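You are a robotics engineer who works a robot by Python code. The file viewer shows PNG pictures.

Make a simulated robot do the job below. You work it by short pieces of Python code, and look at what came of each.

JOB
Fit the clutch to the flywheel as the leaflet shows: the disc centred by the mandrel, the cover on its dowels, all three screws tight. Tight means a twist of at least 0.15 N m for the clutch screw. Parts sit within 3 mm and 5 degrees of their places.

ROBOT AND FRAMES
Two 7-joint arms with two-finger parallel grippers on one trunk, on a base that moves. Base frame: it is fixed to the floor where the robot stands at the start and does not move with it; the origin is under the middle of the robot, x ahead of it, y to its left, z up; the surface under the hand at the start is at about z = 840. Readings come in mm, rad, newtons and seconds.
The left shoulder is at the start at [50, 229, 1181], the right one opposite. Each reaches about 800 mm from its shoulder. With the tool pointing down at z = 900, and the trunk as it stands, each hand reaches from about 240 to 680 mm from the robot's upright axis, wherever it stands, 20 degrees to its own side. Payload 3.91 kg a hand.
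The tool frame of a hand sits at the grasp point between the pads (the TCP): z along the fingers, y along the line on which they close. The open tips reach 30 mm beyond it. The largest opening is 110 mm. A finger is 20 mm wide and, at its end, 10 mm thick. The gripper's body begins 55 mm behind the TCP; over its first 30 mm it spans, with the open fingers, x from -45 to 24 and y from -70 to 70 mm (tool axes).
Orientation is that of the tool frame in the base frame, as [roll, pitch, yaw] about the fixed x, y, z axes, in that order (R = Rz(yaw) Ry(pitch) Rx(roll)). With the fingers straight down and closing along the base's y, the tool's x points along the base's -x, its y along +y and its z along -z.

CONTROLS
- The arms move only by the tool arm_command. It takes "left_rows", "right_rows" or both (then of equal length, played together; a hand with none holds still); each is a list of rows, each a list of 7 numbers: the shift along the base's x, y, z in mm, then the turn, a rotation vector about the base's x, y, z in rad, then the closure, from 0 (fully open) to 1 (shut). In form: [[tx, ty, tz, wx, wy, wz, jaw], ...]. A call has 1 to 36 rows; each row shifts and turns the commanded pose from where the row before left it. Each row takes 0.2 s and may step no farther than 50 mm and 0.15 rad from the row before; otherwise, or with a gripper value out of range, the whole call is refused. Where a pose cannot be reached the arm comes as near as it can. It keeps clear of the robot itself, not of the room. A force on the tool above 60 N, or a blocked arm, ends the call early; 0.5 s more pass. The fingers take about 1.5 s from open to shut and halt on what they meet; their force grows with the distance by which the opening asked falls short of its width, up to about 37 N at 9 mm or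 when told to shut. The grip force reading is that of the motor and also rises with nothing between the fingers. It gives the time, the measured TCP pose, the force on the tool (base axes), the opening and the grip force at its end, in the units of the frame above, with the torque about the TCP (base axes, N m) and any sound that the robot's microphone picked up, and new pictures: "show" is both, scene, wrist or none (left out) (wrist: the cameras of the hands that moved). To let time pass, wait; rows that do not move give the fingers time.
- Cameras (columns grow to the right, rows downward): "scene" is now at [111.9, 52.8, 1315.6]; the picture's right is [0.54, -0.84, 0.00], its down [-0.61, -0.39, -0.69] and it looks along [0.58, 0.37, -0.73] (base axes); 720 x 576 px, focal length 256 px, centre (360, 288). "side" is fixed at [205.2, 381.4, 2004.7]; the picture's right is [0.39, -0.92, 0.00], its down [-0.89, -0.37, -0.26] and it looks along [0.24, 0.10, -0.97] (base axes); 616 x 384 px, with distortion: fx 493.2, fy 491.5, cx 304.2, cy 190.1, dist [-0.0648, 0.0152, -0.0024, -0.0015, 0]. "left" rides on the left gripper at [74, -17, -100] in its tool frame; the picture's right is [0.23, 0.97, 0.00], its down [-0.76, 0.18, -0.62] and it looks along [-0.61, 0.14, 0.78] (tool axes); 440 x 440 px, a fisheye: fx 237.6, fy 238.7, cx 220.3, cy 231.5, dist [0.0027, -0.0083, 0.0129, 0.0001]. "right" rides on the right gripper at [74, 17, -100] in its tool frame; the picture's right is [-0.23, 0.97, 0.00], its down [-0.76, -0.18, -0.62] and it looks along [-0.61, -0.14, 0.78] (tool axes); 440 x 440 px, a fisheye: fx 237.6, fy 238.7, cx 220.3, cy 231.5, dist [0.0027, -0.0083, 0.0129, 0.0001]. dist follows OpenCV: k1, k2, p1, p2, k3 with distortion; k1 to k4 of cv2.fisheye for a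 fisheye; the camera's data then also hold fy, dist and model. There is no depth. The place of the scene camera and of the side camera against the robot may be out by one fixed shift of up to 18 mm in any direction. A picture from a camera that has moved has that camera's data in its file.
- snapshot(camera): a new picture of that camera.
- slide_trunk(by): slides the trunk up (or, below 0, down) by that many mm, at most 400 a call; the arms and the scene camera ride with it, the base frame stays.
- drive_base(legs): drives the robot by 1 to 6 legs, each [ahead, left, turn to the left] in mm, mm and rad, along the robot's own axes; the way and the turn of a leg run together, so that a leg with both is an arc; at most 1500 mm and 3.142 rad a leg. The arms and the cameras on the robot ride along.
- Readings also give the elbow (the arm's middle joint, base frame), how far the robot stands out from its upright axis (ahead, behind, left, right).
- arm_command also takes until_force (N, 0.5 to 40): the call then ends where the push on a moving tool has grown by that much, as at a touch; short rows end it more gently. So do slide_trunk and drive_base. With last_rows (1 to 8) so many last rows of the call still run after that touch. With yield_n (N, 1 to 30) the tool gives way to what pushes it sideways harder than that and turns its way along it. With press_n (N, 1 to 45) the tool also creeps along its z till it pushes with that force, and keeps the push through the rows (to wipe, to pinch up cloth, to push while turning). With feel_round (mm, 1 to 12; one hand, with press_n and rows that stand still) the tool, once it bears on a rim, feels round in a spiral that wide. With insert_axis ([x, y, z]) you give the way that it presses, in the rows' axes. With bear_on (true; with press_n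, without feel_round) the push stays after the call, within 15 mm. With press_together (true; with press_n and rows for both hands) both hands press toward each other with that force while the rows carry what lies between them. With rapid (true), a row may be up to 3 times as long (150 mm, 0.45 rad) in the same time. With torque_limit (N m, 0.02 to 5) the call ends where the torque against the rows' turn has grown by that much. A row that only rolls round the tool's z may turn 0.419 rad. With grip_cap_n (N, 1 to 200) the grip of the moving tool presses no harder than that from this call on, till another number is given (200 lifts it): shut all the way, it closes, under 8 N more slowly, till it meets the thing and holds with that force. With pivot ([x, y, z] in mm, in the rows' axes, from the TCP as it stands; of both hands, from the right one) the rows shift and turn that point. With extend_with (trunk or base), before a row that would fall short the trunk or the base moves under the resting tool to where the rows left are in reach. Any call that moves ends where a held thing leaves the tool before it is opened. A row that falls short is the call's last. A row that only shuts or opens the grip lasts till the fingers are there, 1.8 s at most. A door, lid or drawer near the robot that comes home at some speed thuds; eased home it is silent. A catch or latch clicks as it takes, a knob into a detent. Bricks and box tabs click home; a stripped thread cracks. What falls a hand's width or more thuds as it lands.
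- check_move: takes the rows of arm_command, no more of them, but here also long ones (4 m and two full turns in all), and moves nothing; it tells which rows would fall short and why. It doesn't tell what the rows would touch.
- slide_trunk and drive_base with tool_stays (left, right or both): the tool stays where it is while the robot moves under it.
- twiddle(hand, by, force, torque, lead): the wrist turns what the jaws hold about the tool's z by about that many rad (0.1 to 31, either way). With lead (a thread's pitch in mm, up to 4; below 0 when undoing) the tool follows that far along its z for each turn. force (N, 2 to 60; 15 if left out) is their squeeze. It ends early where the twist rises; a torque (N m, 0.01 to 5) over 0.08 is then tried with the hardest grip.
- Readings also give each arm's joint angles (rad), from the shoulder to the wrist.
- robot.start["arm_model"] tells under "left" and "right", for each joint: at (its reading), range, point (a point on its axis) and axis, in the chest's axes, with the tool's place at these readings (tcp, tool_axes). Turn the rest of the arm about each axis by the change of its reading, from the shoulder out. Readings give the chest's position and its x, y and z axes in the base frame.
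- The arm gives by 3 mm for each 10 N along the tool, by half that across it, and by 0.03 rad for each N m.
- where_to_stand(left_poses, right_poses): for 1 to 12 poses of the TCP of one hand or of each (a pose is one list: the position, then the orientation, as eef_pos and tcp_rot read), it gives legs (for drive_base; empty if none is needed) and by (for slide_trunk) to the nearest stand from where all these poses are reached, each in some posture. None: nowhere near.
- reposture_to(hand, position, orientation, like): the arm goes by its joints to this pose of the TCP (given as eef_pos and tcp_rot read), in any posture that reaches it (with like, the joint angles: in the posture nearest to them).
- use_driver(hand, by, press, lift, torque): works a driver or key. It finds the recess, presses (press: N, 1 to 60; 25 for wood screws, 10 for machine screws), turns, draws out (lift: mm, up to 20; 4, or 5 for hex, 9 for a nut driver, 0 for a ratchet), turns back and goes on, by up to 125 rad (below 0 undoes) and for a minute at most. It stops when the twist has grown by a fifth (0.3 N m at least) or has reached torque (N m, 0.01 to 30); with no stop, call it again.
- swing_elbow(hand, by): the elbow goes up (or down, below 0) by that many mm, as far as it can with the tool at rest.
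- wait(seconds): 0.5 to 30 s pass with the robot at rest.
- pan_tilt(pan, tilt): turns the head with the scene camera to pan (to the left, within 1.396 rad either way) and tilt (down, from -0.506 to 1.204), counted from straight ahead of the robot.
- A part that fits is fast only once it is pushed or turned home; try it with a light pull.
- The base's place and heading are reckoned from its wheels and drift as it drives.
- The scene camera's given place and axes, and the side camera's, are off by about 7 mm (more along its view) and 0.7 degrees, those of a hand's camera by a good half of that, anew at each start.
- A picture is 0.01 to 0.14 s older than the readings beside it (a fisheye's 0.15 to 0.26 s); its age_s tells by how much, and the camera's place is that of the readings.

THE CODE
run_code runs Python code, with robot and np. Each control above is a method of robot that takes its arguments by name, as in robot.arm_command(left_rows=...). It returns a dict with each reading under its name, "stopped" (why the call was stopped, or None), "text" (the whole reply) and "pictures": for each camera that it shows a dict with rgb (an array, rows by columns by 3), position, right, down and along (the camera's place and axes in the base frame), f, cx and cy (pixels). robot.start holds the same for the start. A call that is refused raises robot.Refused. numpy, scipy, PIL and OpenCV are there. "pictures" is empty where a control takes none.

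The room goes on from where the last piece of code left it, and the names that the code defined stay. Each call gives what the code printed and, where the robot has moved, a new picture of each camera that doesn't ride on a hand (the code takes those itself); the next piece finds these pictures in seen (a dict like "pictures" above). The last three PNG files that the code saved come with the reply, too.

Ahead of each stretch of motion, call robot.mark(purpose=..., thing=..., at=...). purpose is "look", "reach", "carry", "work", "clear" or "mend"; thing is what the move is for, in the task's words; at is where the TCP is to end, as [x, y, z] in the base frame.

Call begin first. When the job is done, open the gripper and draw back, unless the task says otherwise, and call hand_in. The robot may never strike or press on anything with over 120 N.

Request:
begin()

```text
The code runs in /workdir/runs/start0.
time: 0.0
left_eef_pos: [353.7, 474.6, 1147.3]
left_tcp_rot: [3.141, 0.0, -3.138]
left_force: [-0.1, -0.4, -0.3]
left_wrist_torque: [-0.02, 0.03, 0.05]
left_width: 110.0
left_gripper_force: 0.1
left_joint angles: [0.103, 1.953, 0.072, 1.756, 1.979, -1.667, 0.201]
left_elbow: [59.1, 517.3, 1301.8]
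right_eef_pos: [409.6, 75.6, 1115.5]
right_tcp_rot: [3.141, 0.0, 3.141]
right_force: [0.5, 0.9, 0.0]
right_wrist_torque: [-0.01, 0.0, 0.0]
right_width: 110.0
right_gripper_force: 0.0
right_joint angles: [1.874, 0.024, -1.534, 1.426, -1.276, 1.656, -1.719]
right_elbow: [342.8, -217.5, 1274.1]
trunk travel left (down, up): [-401.0, 102.0]
robot x, y, heading: [-1.3, 2.9, 0.003]
stands out: [455.0, 295.0, 580.0, 295.0]
chest position: [-0.7, 0.3, 1181.8]
chest axes: [[1.0, 0.0, 0.0], [0.0, 1.0, 0.0], [0.0, 0.0, 1.0]]
head pan, tilt: [0.569, 0.812]
at 0 s; pictures: scene, side
```

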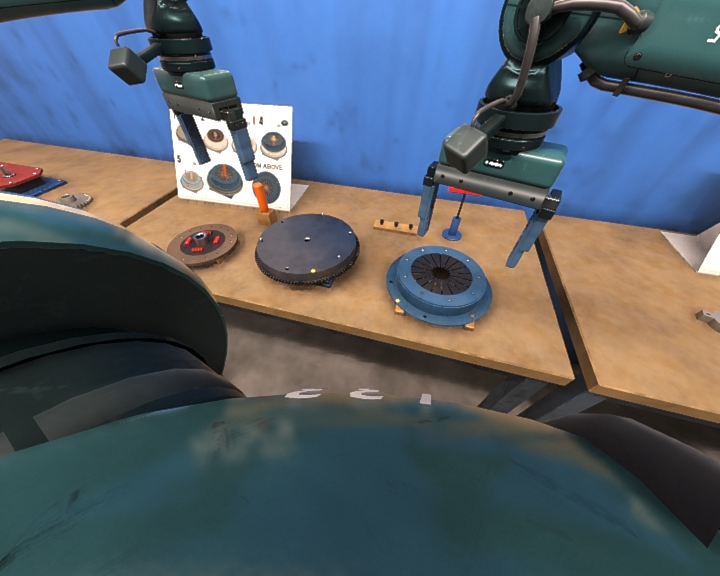

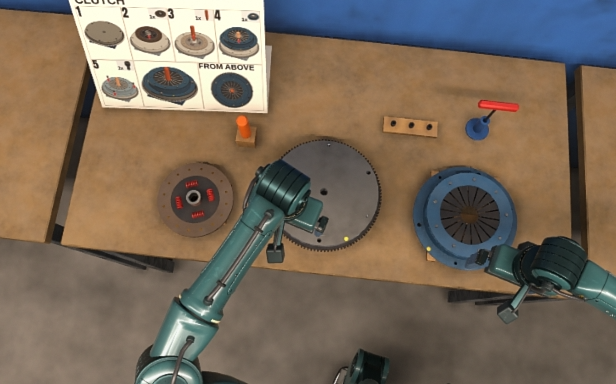

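```python
from PIL import Image
import cv2, json
print(robot.start.keys())
P={}
for c in ['scene','side','left','right']:
    r=robot.snapshot(camera=c)
    p=r['pictures'][c]; P[c]=p
    print(c,{k:v for k,v in p.items() if k!='rgb'})
    Image.fromarray(p['rgb']).save(f'{c}0.png')
def crop(p,box,s,name):
    im=Image.fromarray(p['rgb'] if isinstance(p,dict) else p).crop(box)
    im=im.resize((im.width*s,im.height*s),Image.LANCZOS); im.save(name)
crop(P['side'],(70,0,280,120),6,'a.png')
crop(P['left'],(0,0,440,440),2,'b.png')
crop(P['right'],(0,0,440,440),2,'c.png')
print(robot.start['arm_model'])
```

```text
dict_keys(['stopped', 'text', 'time', 'left_eef_pos', 'left_tcp_rot', 'left_force', 'left_wrist_torque', 'left_width', 'left_gripper_force', 'left_joint angles', 'left_elbow', 'right_eef_pos', 'right_tcp_rot', 'right_force', 'right_wrist_torque', 'right_width', 'right_gripper_force', 'right_joint angles', 'right_elbow', 'trunk travel left (down, up)', 'robot x, y, heading', 'stands out', 'chest position', 'chest axes', 'head pan, tilt', 'pictures', 'arm_model'])
scene {'position': array([ 111.9,   52.8, 1315.6]), 'right': array([ 0.5389, -0.8424,  0.    ]), 'down': array([-0.611 , -0.3909, -0.6884]), 'along': array([ 0.5799,  0.371 , -0.7254]), 'f': 256.3, 'cx': 360.0, 'cy': 288.0, 'age_s': 0.044}
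side {'position': array([ 205.2,  381.4, 2004.7]), 'right': array([ 0.3862, -0.9224,  0.    ]), 'down': array([-0.8915, -0.3733, -0.2567]), 'along': array([ 0.2368,  0.0992, -0.9665]), 'f': 493.2, 'cx': 304.2, 'cy': 190.1, 'fy': 491.5, 'dist': array([-0.0648,  0.0152, -0.0024, -0.0015,  0.    ]), 'model': 'radial', 'age_s': 0.053}
left {'position': array([ 281.9,  456.8, 1248.6]), 'right': array([-2.292e-01,  9.734e-01,  4.000e-04]), 'down': array([0.7606, 0.1788, 0.6241]), 'along': array([ 0.6075,  0.1433, -0.7813]), 'f': 237.6, 'cx': 220.3, 'cy': 231.5, 'fy': 238.7, 'dist': array([ 0.0027, -0.0083,  0.0129,  0.0001]), 'model': 'fisheye', 'age_s': 0.232}
right {'position': array([ 335.5,   93. , 1216.6]), 'right': array([0.2286, 0.9735, 0.0013]), 'down': array([ 0.7605, -0.1795,  0.624 ]), 'along': array([ 0.6077, -0.1417, -0.7814]), 'f': 237.6, 'cx': 220.3, 'cy': 231.5, 'fy': 238.7, 'dist': array([ 0.0027, -0.0083,  0.0129,  0.0001]), 'model': 'fisheye', 'age_s': 0.255}
{'left': {'at': [0.10228, 1.95372, 0.07191, 1.75563, 1.97938, -1.66714, 0.20106], 'range': [[-1.15192, 2.96706], [-0.40143, 2.56563], [-2.56563, 2.56563], [0.03491, 2.51327], [-2.86234, 2.86234], [-2.00713, 2.00713], [-3.00197, 3.00197]], 'point': [[50.0, 164.6, 0.0], [50.0, 229.0, 0.0], [46.5, 315.3, 34.6], [57.9, 516.0, 118.6], [154.4, 515.3, 135.8], [353.5, 475.1, 155.6], [353.5, 475.1, 100.6]], 'axis': [[0.0, -1.0, 0.0], [0.9948, 0.0, 0.102], [0.0381, -0.9276, -0.3717], [0.1658, 0.3727, -0.913], [-0.9756, 0.1968, -0.0968], [-0.1977, -0.9803, -0.0009], [-0.0008, -0.0008, 1.0]], 'slides': [False, False, False, False, False, False, False], 'tcp': [353.6, 475.2, -34.4], 'tool_axes': [[-1.0, -0.002, -0.0008], [-0.002, 1.0, 0.0008], [0.0008, 0.0008, -1.0]]}, 'right': {'at': [1.87413, 0.02374, -1.53397, 1.42541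, -1.27653, 1.65562, -1.72002], 'range': [[-1.15192, 2.96706], [-0.40143, 2.56563], [-2.56563, 2.56563], [0.03491, 2.51327], [-2.86234, 2.86234], [-2.00713, 2.00713], [-3.00197, 3.00197]], 'point': [[50.0, -164.6, 0.0], [50.0, -229.0, 0.0], [138.7, -231.2, 27.8], [346.0, -216.4, 93.4], [379.2, -125.2, 107.4], [409.8, 75.8, 124.7], [409.8, 75.8, 69.7]], 'axis': [[0.0, -1.0, 0.0], [0.2987, 0.0, -0.9543], [0.9541, -0.0238, 0.2986], [-0.2993, -0.0369, 0.9534], [0.1497, 0.9851, 0.0851], [-0.9886, 0.1503, -0.0004], [0.0005, 0.0003, -1.0]], 'slides': [False, False, False, False, False, False, False], 'tcp': [409.8, 75.8, -65.3], 'tool_axes': [[-1.0, 0.0017, -0.0005], [0.0017, 1.0, 0.0003], [0.0005, 0.0003, -1.0]]}}
at 0 s; pictures: a.png, b.png, c.png
```

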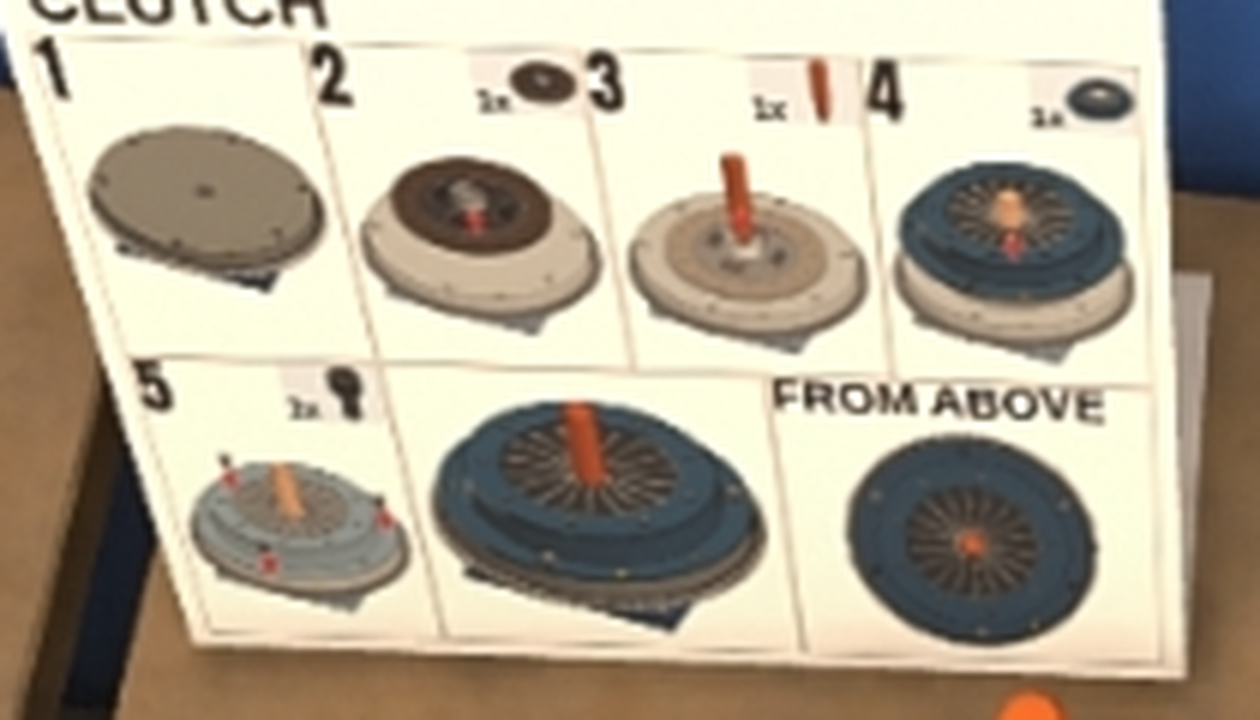

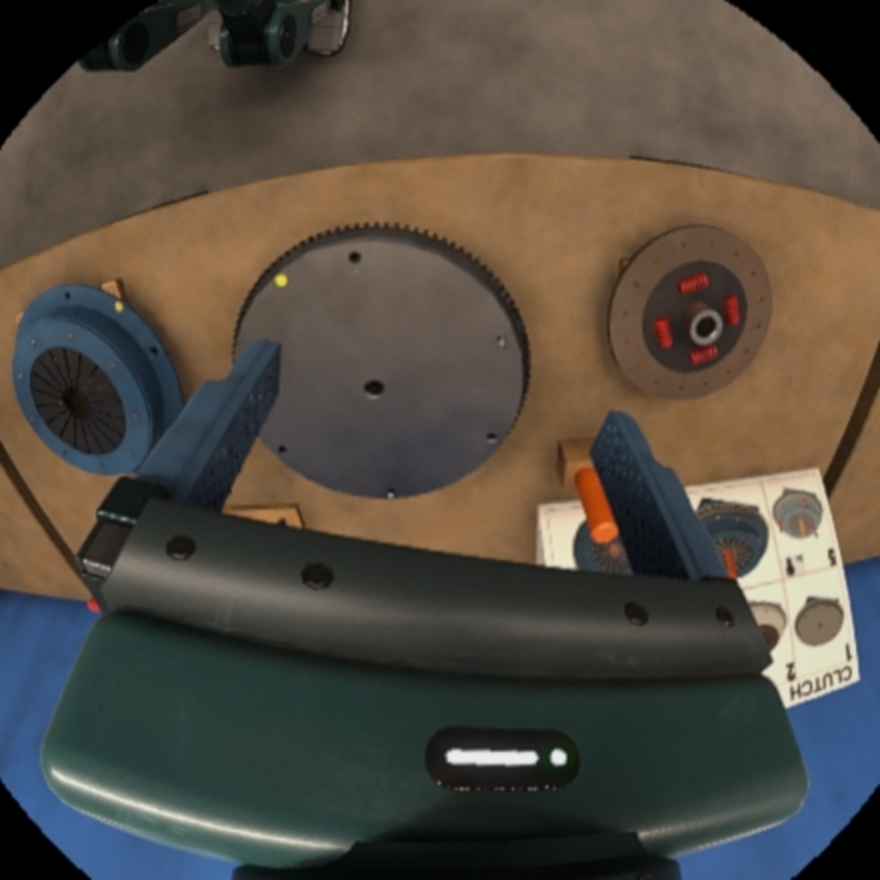

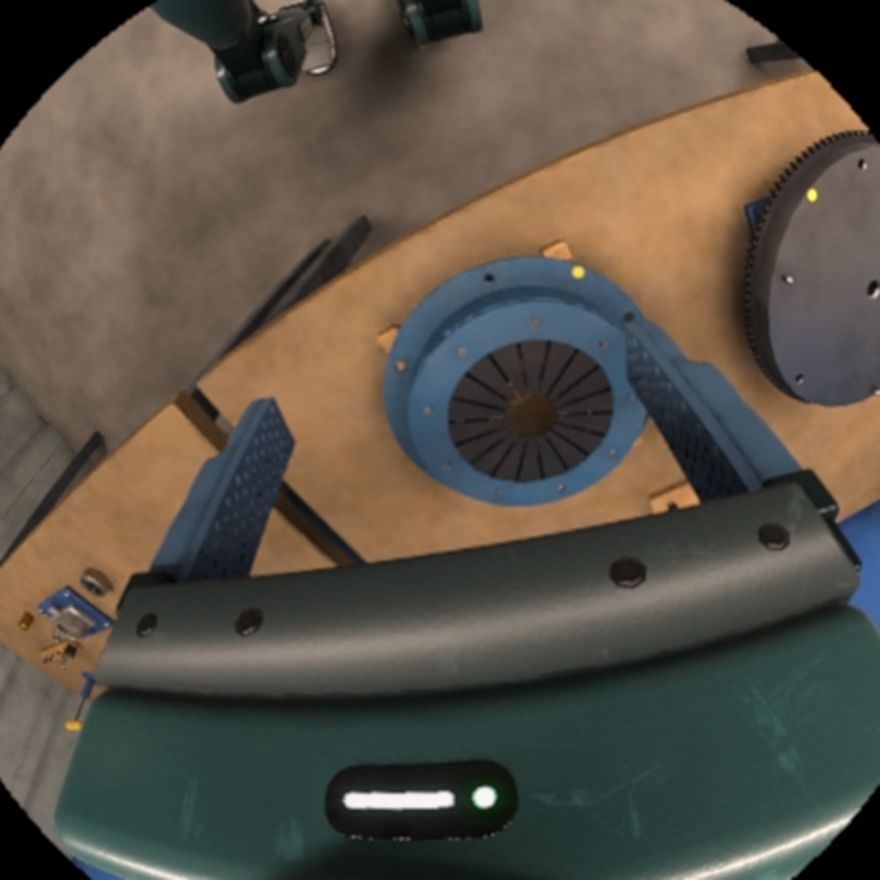

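```python
from scipy.spatial.transform import Rotation as Rot
from scipy.optimize import least_squares
def camR(p): return np.array([p['right'],p['down'],p['along']],float)  # world->cam
def ray(p,u,v):
    K=np.array([[p['f'],0,p['cx']],[0,p.get('fy',p['f']),p['cy']],[0,0,1.]])
    pt=np.array([[[u,v]]],float)
    m=p.get('model')
    if m=='fisheye':
        x=(u-p['cx'])/p['f']; y=(v-p['cy'])/p['fy']; td=np.hypot(x,y); k=p['dist']; t=td
        for i in range(20):
            t=td/(1+k[0]*t**2+k[1]*t**4+k[2]*t**6+k[3]*t**8)
        d=np.array([np.sin(t)*x/max(td,1e-9),np.sin(t)*y/max(td,1e-9),np.cos(t)])
    else:
        q=cv2.undistortPoints(pt,K,np.array(p['dist']) if m else None)[0,0]
        d=np.array([q[0],q[1],1.]); d/=np.linalg.norm(d)
    return camR(p).T@d
def proj(p,X):
    X=np.atleast_2d(np.array(X,float)); c=(X-p['position'])@camR(p).T
    m=p.get('model'); fy=p.get('fy',p['f'])
    if m=='fisheye':
        r=np.hypot(c[:,0],c[:,1]); t=np.arctan2(r,c[:,2]); k=p['dist']
        td=t*(1+k[0]*t**2+k[1]*t**4+k[2]*t**6+k[3]*t**8)
        x=c[:,0]/np.maximum(r,1e-9)*td; y=c[:,1]/np.maximum(r,1e-9)*td
    else:
        x=c[:,0]/c[:,2]; y=c[:,1]/c[:,2]
        if m:
            k1,k2,p1,p2,k3=p['dist']; r2=x*x+y*y; s=1+k1*r2+k2*r2**2+k3*r2**3
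            x,y=x*s+2*p1*x*y+p2*(r2+2*x*x), y*s+p1*(r2+2*y*y)+2*p2*x*y
    return np.c_[p['cx']+p['f']*x,p['cy']+fy*y]
def onz(p,u,v,z):
    d=ray(p,u,v); return p['position']+d*(z-p['position'][2])/d[2]
def tri(obs):
    A=np.zeros((3,3)); b=np.zeros(3)
    for p,u,v in obs:
        d=ray(p,u,v); M=np.eye(3)-np.outer(d,d); A+=M; b+=M@p['position']
    X=np.linalg.solve(A,b)
    return X,[np.round(proj(p,X)[0]-[u,v],1) for p,u,v in obs]
from PIL import ImageDraw
def zoom(p,box,s,name,pts=None,grid=10,gam=1.0):
    a=p['rgb'] if isinstance(p,dict) else p
    if gam!=1: a=(255*(a/255.)**gam).astype(np.uint8)
    im=Image.fromarray(a).crop(box)
    im=im.resize((im.width*s,im.height*s),Image.BICUBIC)
    d=ImageDraw.Draw(im)
    for u in range((box[0]//grid+1)*grid,box[2],grid):
        x=(u-box[0]+.5)*s; d.line([x,0,x,6],fill='white'); d.text((x+2,6),str(u),fill='yellow')
    for v in range((box[1]//grid+1)*grid,box[3],grid):
        y=(v-box[1]+.5)*s; d.line([0,y,6,y],fill='white'); d.text((8,y-5),str(v),fill='yellow')
    if pts is not None:
        for u,v in pts:
            x=(u-box[0]+.5)*s; y=(v-box[1]+.5)*s
            d.ellipse([x-1.5,y-1.5,x+1.5,y+1.5],fill=(0,255,0))
    im.save(name)
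np.set_printoptions(precision=2,suppress=True,linewidth=150)
zoom(P['side'],(370,80,540,290),6,'a.png')
zoom(P['scene'],(360,170,520,340),7,'b.png')
zoom(P['scene'],(155,165,370,300),6,'c.png')
```

```text
at 0 s; pictures: a.png, b.png, c.png
```

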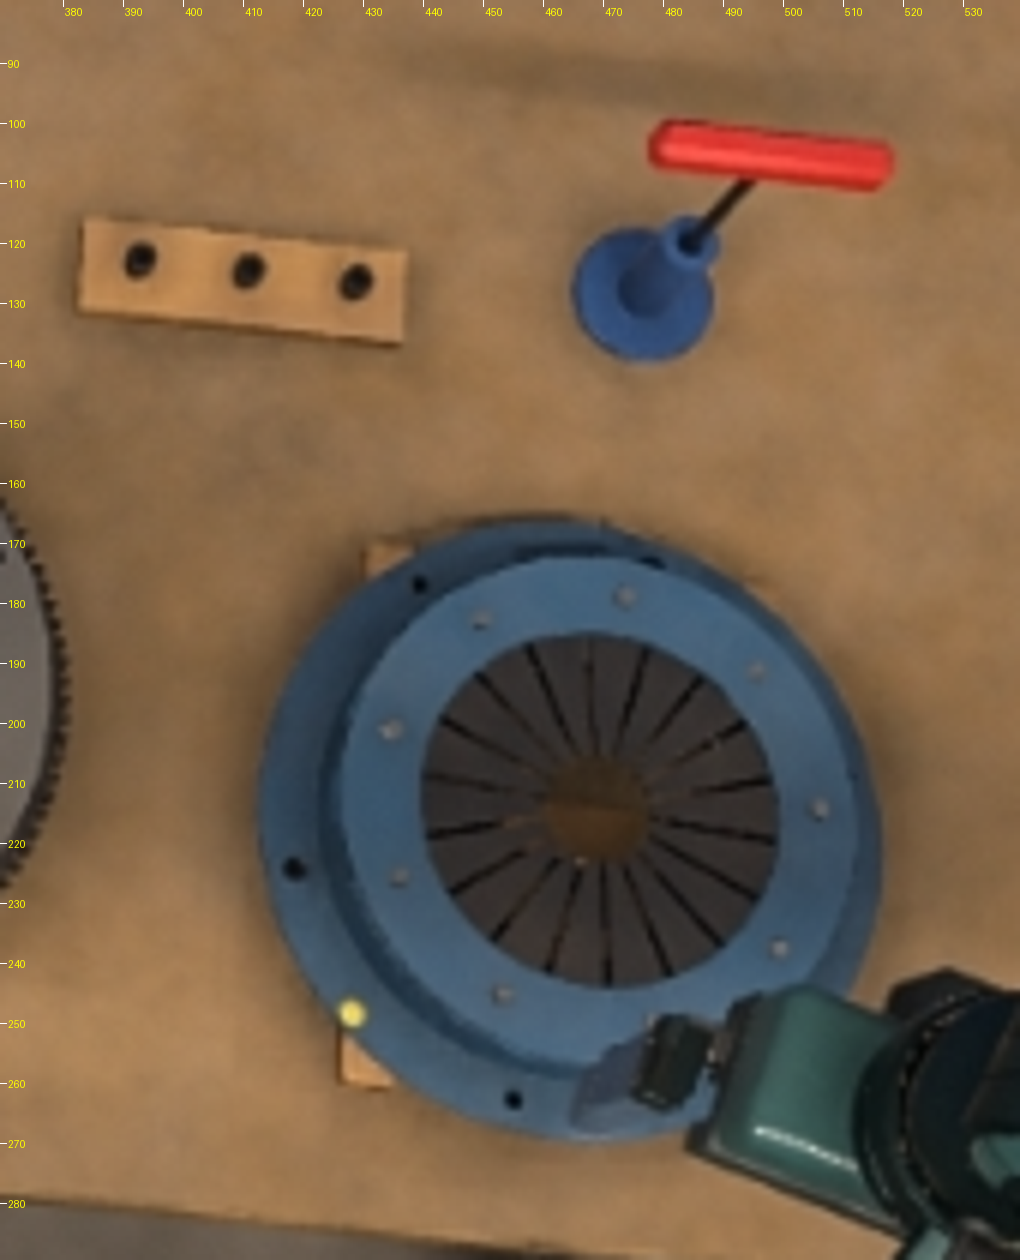

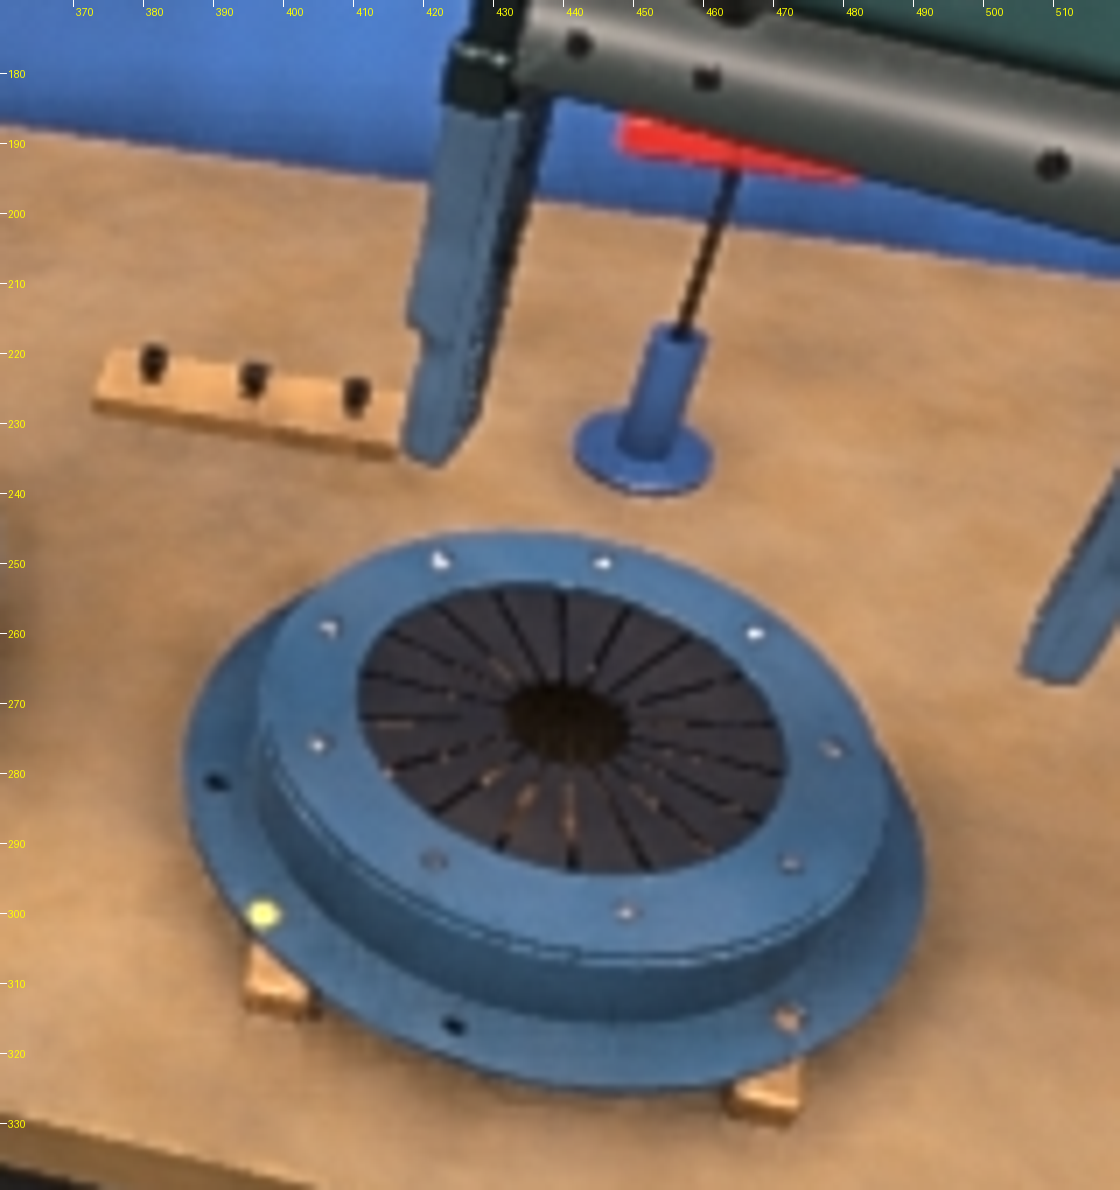

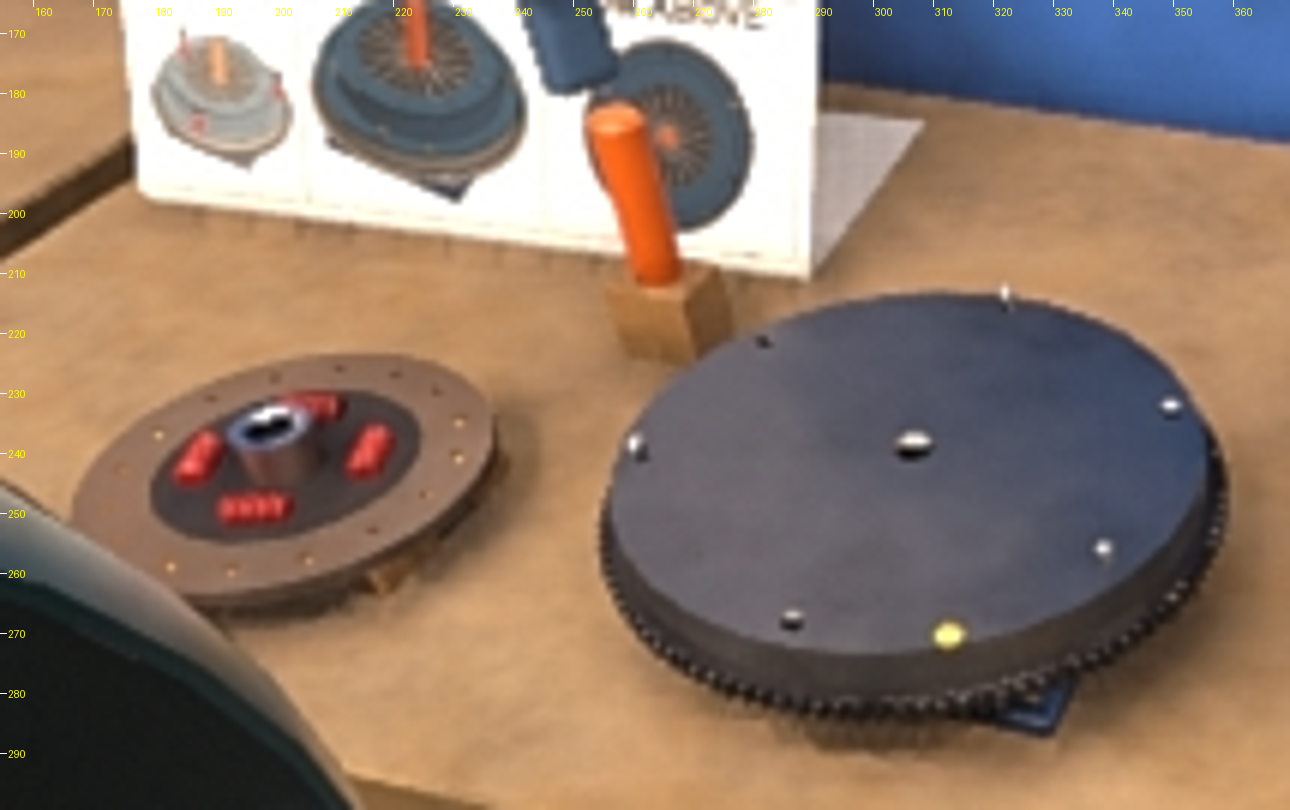

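```python
zoom(P['side'],(150,100,390,260),6,'a.png')
zoom(P['left'],(105,100,395,280),5,'b.png')
zoom(P['right'],(180,55,440,265),5,'c.png')
```

```text
at 0 s; pictures: a.png, b.png, c.png
```

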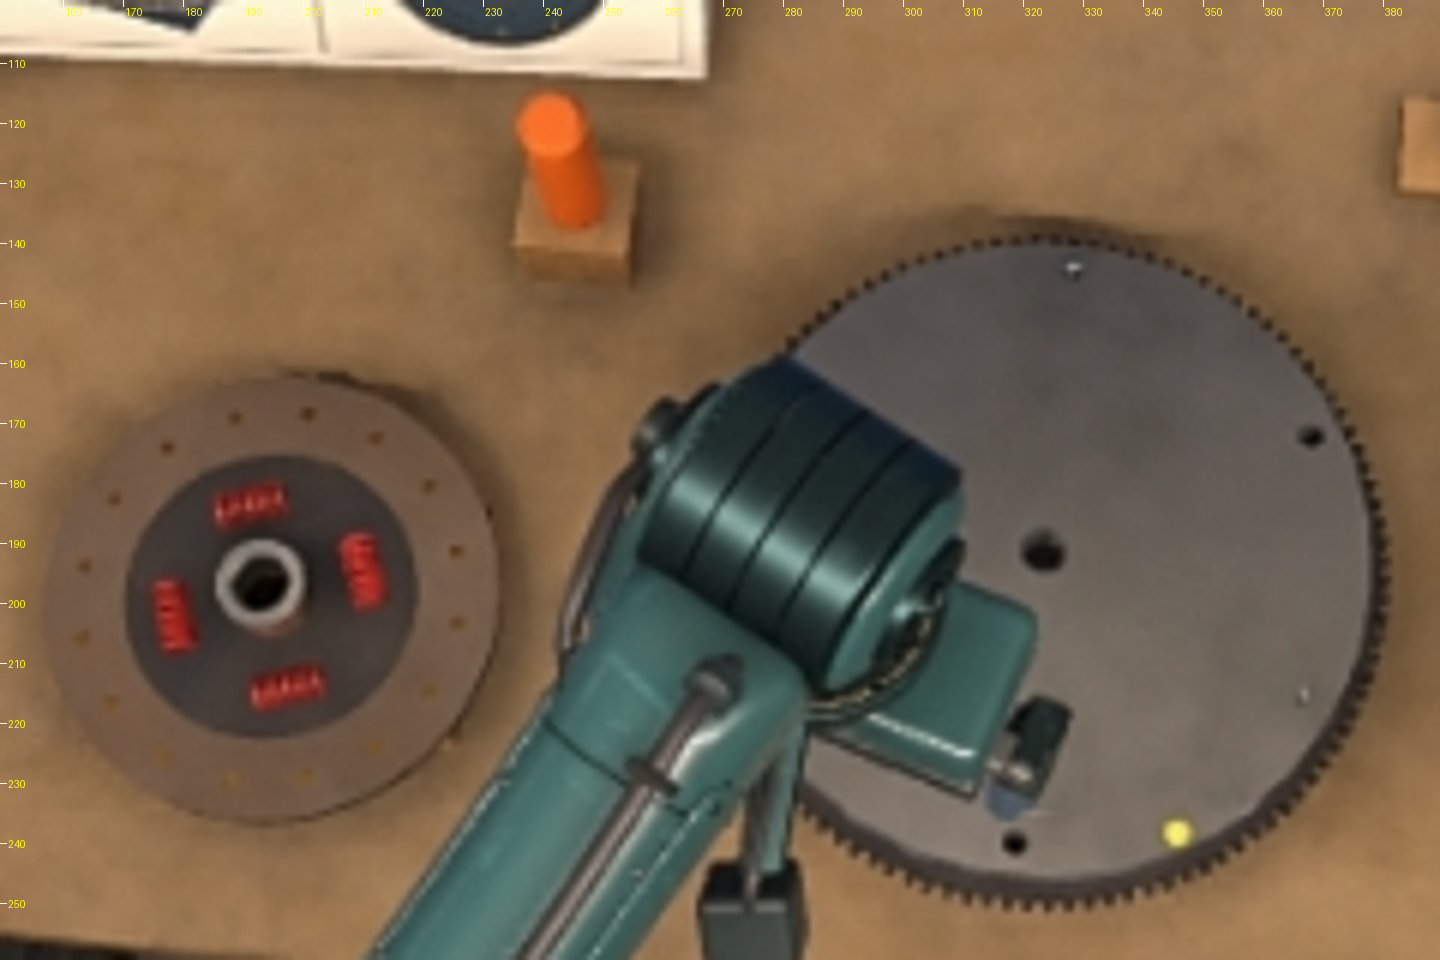

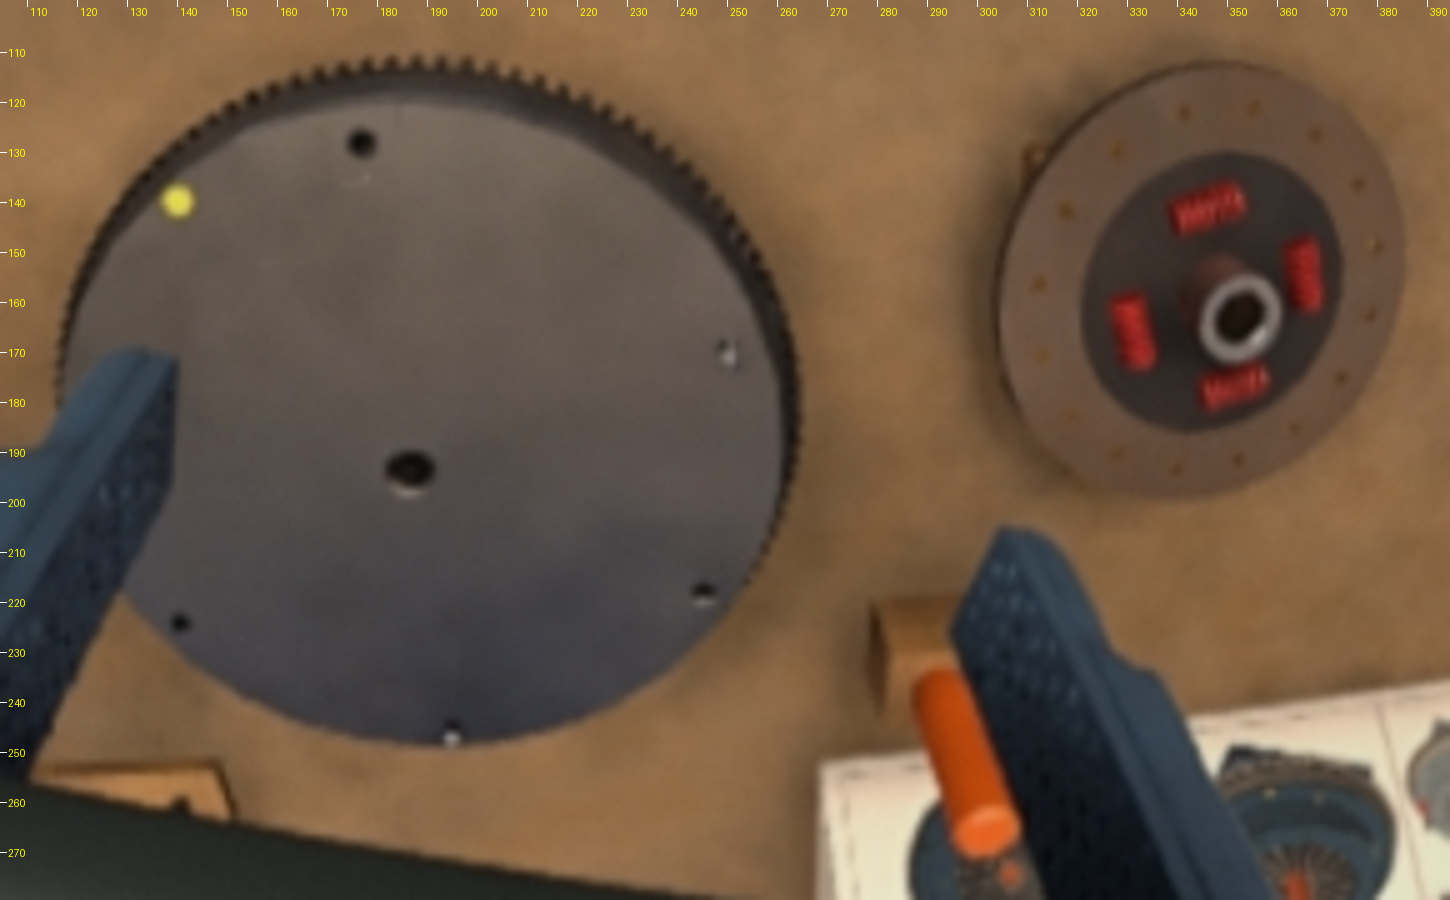

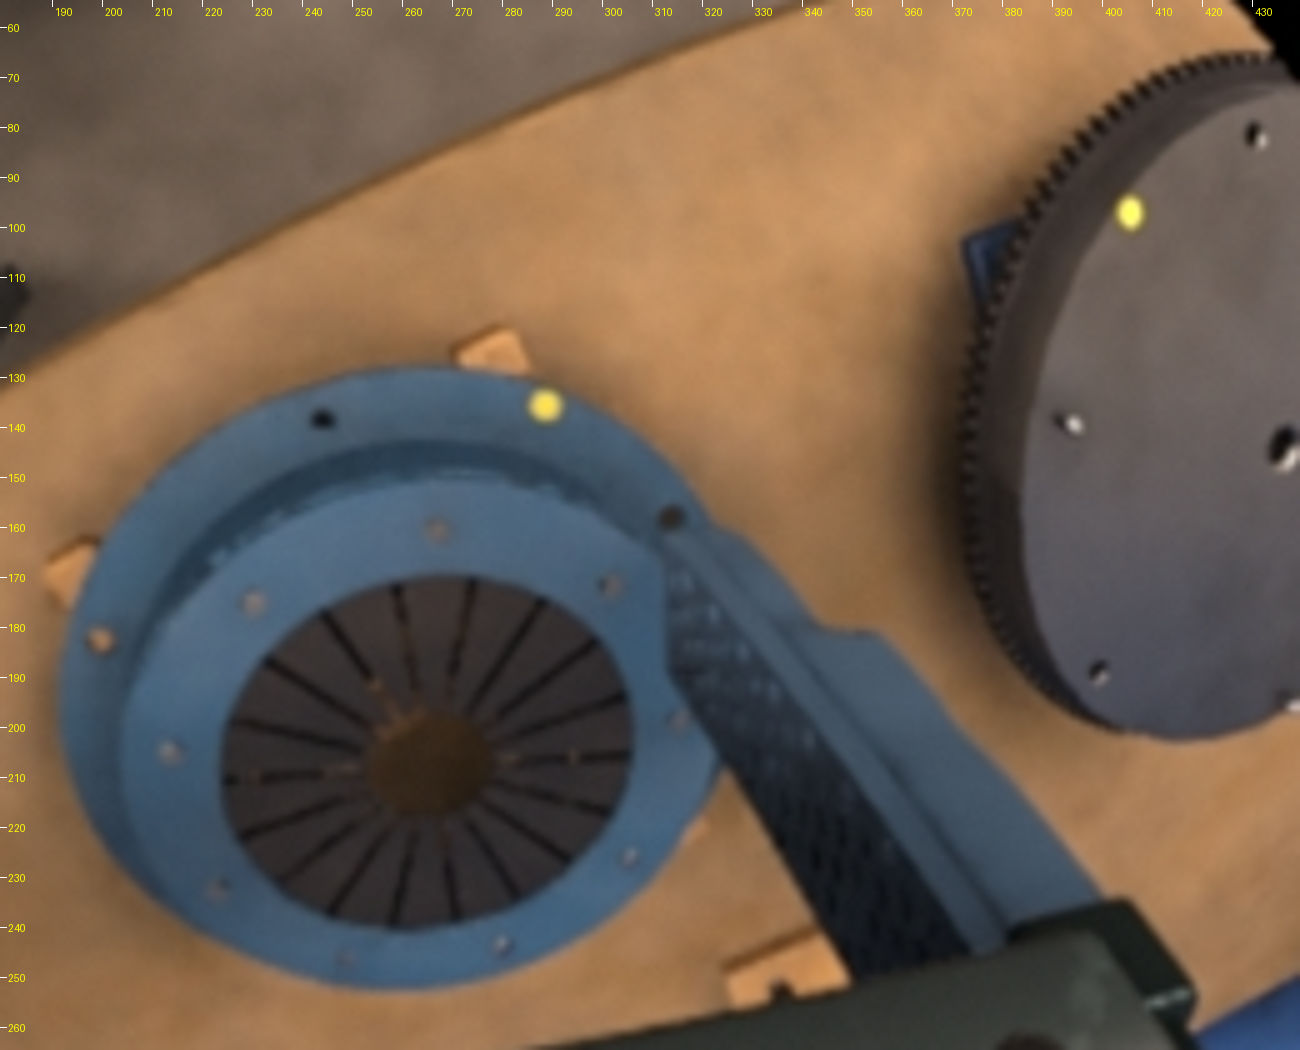

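```python
PICS={}; OBS=[]
def addpic(pid,cam,p): PICS[pid]=(cam,p)
for c in P: addpic(c+'0',c,P[c])
def addz(pid,o,s,d,sig=0.5):
    for n,(x,y) in d.items():
        OBS[:]=[q for q in OBS if not(q[0]==pid and q[1]==n)]
        OBS.append((pid,n,o[0]+x/s-.5,o[1]+y/s-.5,sig))
addz('side0',(150,100),6,dict(fc=(1043,552),fy=(1177,833),hA=(1015,843),hB=(1311,436),d1=(1304,693),d2=(1073,267),hub=(260,583),man=(550,124)))
addz('side0',(370,80),6,dict(cy=(351,1013),ca=(294,868),cb=(514,1099),r1=(626,596),r2=(483,619),r3=(390,729),r4=(400,877),r5=(503,993),r7=(780,947),r8=(820,808),r9=(757,670),s1=(143,257),s2=(251,268),s3=(358,280),hold=(690,242)))
addz('scene0',(360,170),7,dict(cy=(262,913),ca=(216,782),cb=(454,1025),ce=(788,1019),r1=(602,563),r2=(440,560),r3=(329,627),r4=(318,744),r5=(433,860),r6=(627,911),r7=(791,862),r8=(833,748),r9=(755,633),s1=(153,353),s2=(255,371),s3=(357,386),hold=(681,334)))
addz('scene0',(155,165),6,dict(fc=(913,444),fy=(948,635),hA=(792,620),hB=(1170,407),hC=(764,342),d1=(1103,547),d2=(1005,291),d3=(635,441),hub=(270,424),man=(615,119)))
addz('left0',(105,100),5,dict(fc=(410,473),fy=(177,201),hA=(361,144),hB=(180,624),hC=(703,594),d2=(452,739),d3=(729,357),hub=(1240,318),man=(985,832)))
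addz('right0',(180,55),5,dict(fy=(1130,212),hA=(1256,135),hB=(1100,672),fc=(1286,447),d1=(1075,425),cy=(545,405),ca=(671,517),cb=(322,419),ce=(101,640),r5=(437,530),r4=(610,585),r3=(680,719),r2=(629,856),r1=(502,944),r9=(346,958),r8=(219,888),r7=(170,751),r6=(254,602)))
CAMS=['scene','side','left','right']; CORR={c:np.zeros(6) for c in CAMS}; PT={}
def fix(p,cam,c=None):
    c=CORR[cam] if c is None else c
    R=camR(p); 
    U,_,Vt=np.linalg.svd(R); R=U@Vt
    q=dict(p); q['position']=np.array(p['position'])+R.T@c[:3]
    R2=Rot.from_rotvec(c[3:]).as_matrix().T@R
    q['right'],q['down'],q['along']=R2; return q
def G(pid): return fix(PICS[pid][1],PICS[pid][0])
SAMEZ=[['fc','fy','hA','hB','hC'],['d1','d2','d3'],['cy','ca','cb','ce'],['r%d'%i for i in range(1,10)],['s1','s2','s3']]
KNOWN=[] # (name, axis, value, sigma)
def ba(verbose=True):
    names=sorted({o[1] for o in OBS}); names=[n for n in names if sum(o[1]==n for o in OBS)>1]
    obs=[o for o in OBS if o[1] in names]
    X0=[PT[n] if n in PT else tri([(G(o[0]),o[2],o[3]) for o in obs if o[1]==n])[0] for n in names]
    pids=sorted({o[0] for o in obs})
    by={pid:[o for o in obs if o[0]==pid] for pid in pids}
    def res(x):
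        C={c:x[6*i:6*i+6] for i,c in enumerate(CAMS)}; X=dict(zip(names,x[24:].reshape(-1,3))); r=[]
        for pid in pids:
            cam,p=PICS[pid]; q=fix(p,cam,C[cam]); oo=by[pid]
            r+=list(((proj(q,[X[o[1]] for o in oo])-[o[2:4] for o in oo])/np.array([[o[4]] for o in oo])).ravel())
        for c in CAMS:
            s=(3,0.005) if c in('left','right') else (10,0.009)
            r+=list(C[c][:3]/s[0])+list(C[c][3:]/s[1])
        for g in SAMEZ:
            z=np.array([X[n][2] for n in g if n in X]); r+=list((z-z.mean())/0.2)
        for n,a,v,s in KNOWN:
            if n in X: r.append((X[n][a]-v)/s)
        return np.array(r)
    x0=np.r_[np.concatenate([CORR[c] for c in CAMS]),np.ravel(X0)]
    s=least_squares(res,x0,x_scale='jac',loss='soft_l1',f_scale=2)
    sd=np.sqrt(np.diag(np.linalg.inv(s.jac.T@s.jac)))
    for i,c in enumerate(CAMS): CORR[c]=s.x[6*i:6*i+6]; print(c,CORR[c][:3],np.degrees(CORR[c][3:]))
    for i,n in enumerate(names):
        PT[n]=s.x[24+3*i:27+3*i]
        if verbose is True or (verbose and n in verbose): print(n,PT[n],sd[24+3*i:27+3*i],[(o[0],float(np.round(np.linalg.norm(proj(G(o[0]),PT[n])[0]-o[2:4]),1))) for o in obs if o[1]==n])
ba()
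```

```text
scene [-2.95 15.93 -1.17] [-1.07  0.55 -0.03]
side [0.53 3.   9.67] [-0.33  0.06 -0.12]
left [ 1.33 -1.04 -5.24] [0.1  0.04 0.23]
right [0.83 3.17 4.16] [-0.37 -0.02 -0.02]
ca [504.89 213.45 859.24] [3.83 2.64 5.42] [('side0', 0.2), ('scene0', 0.1), ('right0', 0.2)]
cb [452.12 103.85 859.24] [3.49 2.98 5.42] [('side0', 0.1), ('scene0', 0.2), ('right0', 0.1)]
ce [510.71  17.48 859.24] [4.01 3.64 5.42] [('scene0', 0.2), ('right0', 0.1)]
cy [459.92 173.66 859.25] [3.52 2.69 5.42] [('side0', 0.2), ('scene0', 0.3), ('right0', 0.1)]
d1 [464.73 335.86 913.72] [3.46 2.64 4.82] [('side0', 0.3), ('scene0', 0.4), ('right0', 0.1)]
d2 [588.33 479.99 913.75] [4.47 3.38 4.82] [('side0', 0.2), ('scene0', 0.2), ('left0', 0.1)]
d3 [412.88 537.68 913.75] [3.27 3.69 4.82] [('scene0', 0.3), ('left0', 0.1)]
fc [480.57 447.39 905.92] [3.58 3.08 4.8 ] [('side0', 0.3), ('scene0', 0.4), ('left0', 0.1), ('right0', 0.1)]
fy [399.2  360.43 905.89] [3.08 2.64 4.8 ] [('side0', 0.0), ('scene0', 0.3), ('left0', 0.2), ('right0', 0.1)]
hA [372.65 414.8  905.91] [2.99 2.85 4.8 ] [('side0', 0.2), ('scene0', 0.1), ('left0', 0.0), ('right0', 0.2)]
hB [562.81 370.   905.91] [4.17 2.77 4.8 ] [('side0', 0.1), ('scene0', 0.2), ('left0', 0.1), ('right0', 0.1)]
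hC [506.07 557.   905.89] [3.93 3.95 4.8 ] [('scene0', 0.5), ('left0', 0.2)]
hold [796.97 156.75 901.06] [6.62 3.17 5.75] [('side0', 0.2), ('scene0', 0.2)]
hub [355.7  722.69 884.44] [3.38 5.66 5.79] [('side0', 0.2), ('scene0', 0.2), ('left0', 0.3)]
man [547.78 676.65 962.03] [4.45 5.05 4.86] [('side0', 0.2), ('scene0', 0.1), ('left0', 0.2)]
r1 [647.57 134.61 893.38] [5.   2.97 5.07] [('side0', 0.3), ('scene0', 0.1), ('right0', 0.2)]
r2 [616.76 184.1  893.39] [4.69 2.76 5.07] [('side0', 0.4), ('scene0', 0.2), ('right0', 0.2)]
r3 [561.77 202.87 893.39] [4.2  2.66 5.07] [('side0', 0.1), ('scene0', 0.1), ('right0', 0.1)]
r4 [508.26 180.65 893.39] [3.77 2.66 5.07] [('side0', 0.2), ('scene0', 0.3), ('right0', 0.2)]
r5 [481.01 129.43 893.39] [3.59 2.82 5.07] [('side0', 0.1), ('scene0', 0.2), ('right0', 0.1)]
r6 [492.89  72.3  893.39] [3.71 3.17 5.07] [('scene0', 0.1), ('right0', 0.1)]
r7 [538.54  35.72 893.39] [4.09 3.45 5.07] [('side0', 0.2), ('scene0', 0.3), ('right0', 0.3)]
r8 [596.66  38.18 893.39] [4.59 3.49 5.07] [('side0', 0.1), ('scene0', 0.1), ('right0', 0.1)]
r9 [639.72  76.74 893.38] [4.96 3.27 5.07] [('side0', 0.2), ('scene0', 0.1), ('right0', 0.2)]
s1 [721.39 357.95 862.47] [5.8  3.08 5.68] [('side0', 0.2), ('scene0', 0.2)]
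s2 [734.23 314.69 862.46] [5.92 2.97 5.68] [('side0', 0.1), ('scene0', 0.2)]
s3 [746.91 272.03 862.47] [6.05 2.93 5.68] [('side0', 0.0), ('scene0', 0.0)]
at 0 s; pictures: none, as the robot has not moved
```

```python
cc=np.mean([PT['r%d'%i] for i in range(1,10)],0); print(cc)
def pol(n,c): d=PT[n]-c; return n,round(float(np.hypot(*d[:2])),1),round(float(np.degrees(np.arctan2(d[1],d[0]))),1)
print([pol(n,cc) for n in ['cy','ca','cb','ce']+['r%d'%i for i in range(1,10)]])
print([pol(n,PT['fc']) for n in ['fy','hA','hB','hC','d1','d2','d3']])
def Z(o,s,x,y): return o[0]+x/s-.5,o[1]+y/s-.5
print('hole',tri([(G('side0'),*Z((370,80),6,597,808)),(G('scene0'),*Z((360,170),7,567,723)),(G('right0'),*Z((180,55),5,430,763))]))
def circ(c,r,z,n=72):
    t=np.linspace(0,2*np.pi,n,endpoint=False); return np.c_[c[0]+r*np.cos(t),c[1]+r*np.sin(t),np.full(n,z)]
M=np.vstack([circ(cc,126,859.2),circ(cc,100,859.2),circ(cc,100,892.5),circ(cc,69,892.5),circ(cc,21,889,24)])
zoom(P['scene'],(375,235,505,335),10,'a.png',proj(G('scene0'),M))
zoom(P['left'],(0,130,110,250),10,'b.png',proj(G('left0'),M))
for u,v in [(61,246),(300,272),(450,287),(567,63),(272,33)]: print(onz(G('side0'),u,v,840))
for u,v in [(574,378),(215,295),(400,337)]: print(onz(G('scene0'),u,v,840))
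M=np.vstack([circ(PT['fc'],126,906),circ(PT['hub'],17,884.4,24),circ(PT['hub'],17,862,24),circ(PT['hub'],91,862),circ(PT['man'],12,962,16),circ(PT['man'],12,880,16)])
zoom(P['scene'],(155,165,370,300),6,'c.png',proj(G('scene0'),M))
```

```text
[564.8  117.18 893.39]
[('cy', 119.1, 151.7), ('ca', 113.4, 121.9), ('cb', 113.5, -173.3), ('ce', 113.4, -118.5), ('r1', 84.6, 11.9), ('r2', 84.7, 52.2), ('r3', 85.7, 92.0), ('r4', 85.0, 131.7), ('r5', 84.7, 171.7), ('r6', 84.8, -148.0), ('r7', 85.6, -107.9), ('r8', 85.2, -68.0), ('r9', 85.1, -28.4)]
[('fy', 119.1, -133.1), ('hA', 112.7, -163.2), ('hB', 112.9, -43.3), ('hC', 112.5, 76.9), ('d1', 112.6, -98.1), ('d2', 112.6, 16.8), ('d3', 112.8, 126.9)]
hole (array([564.44, 117.07, 889.56]), [array([ 0.2, -0. ]), array([-0.3,  0.1]), array([-0. ,  0.1])])
[129.15 974.97 840.  ]
[296.1  427.76 840.  ]
[397.94  92.27 840.  ]
[1074.8   -13.47  840.  ]
[846.43 741.22 840.  ]
[ 484.68 -186.95  840.  ]
[255.74 552.38 840.  ]
[389.12 127.9  840.  ]
at 0 s; pictures: a.png, b.png, c.png
```

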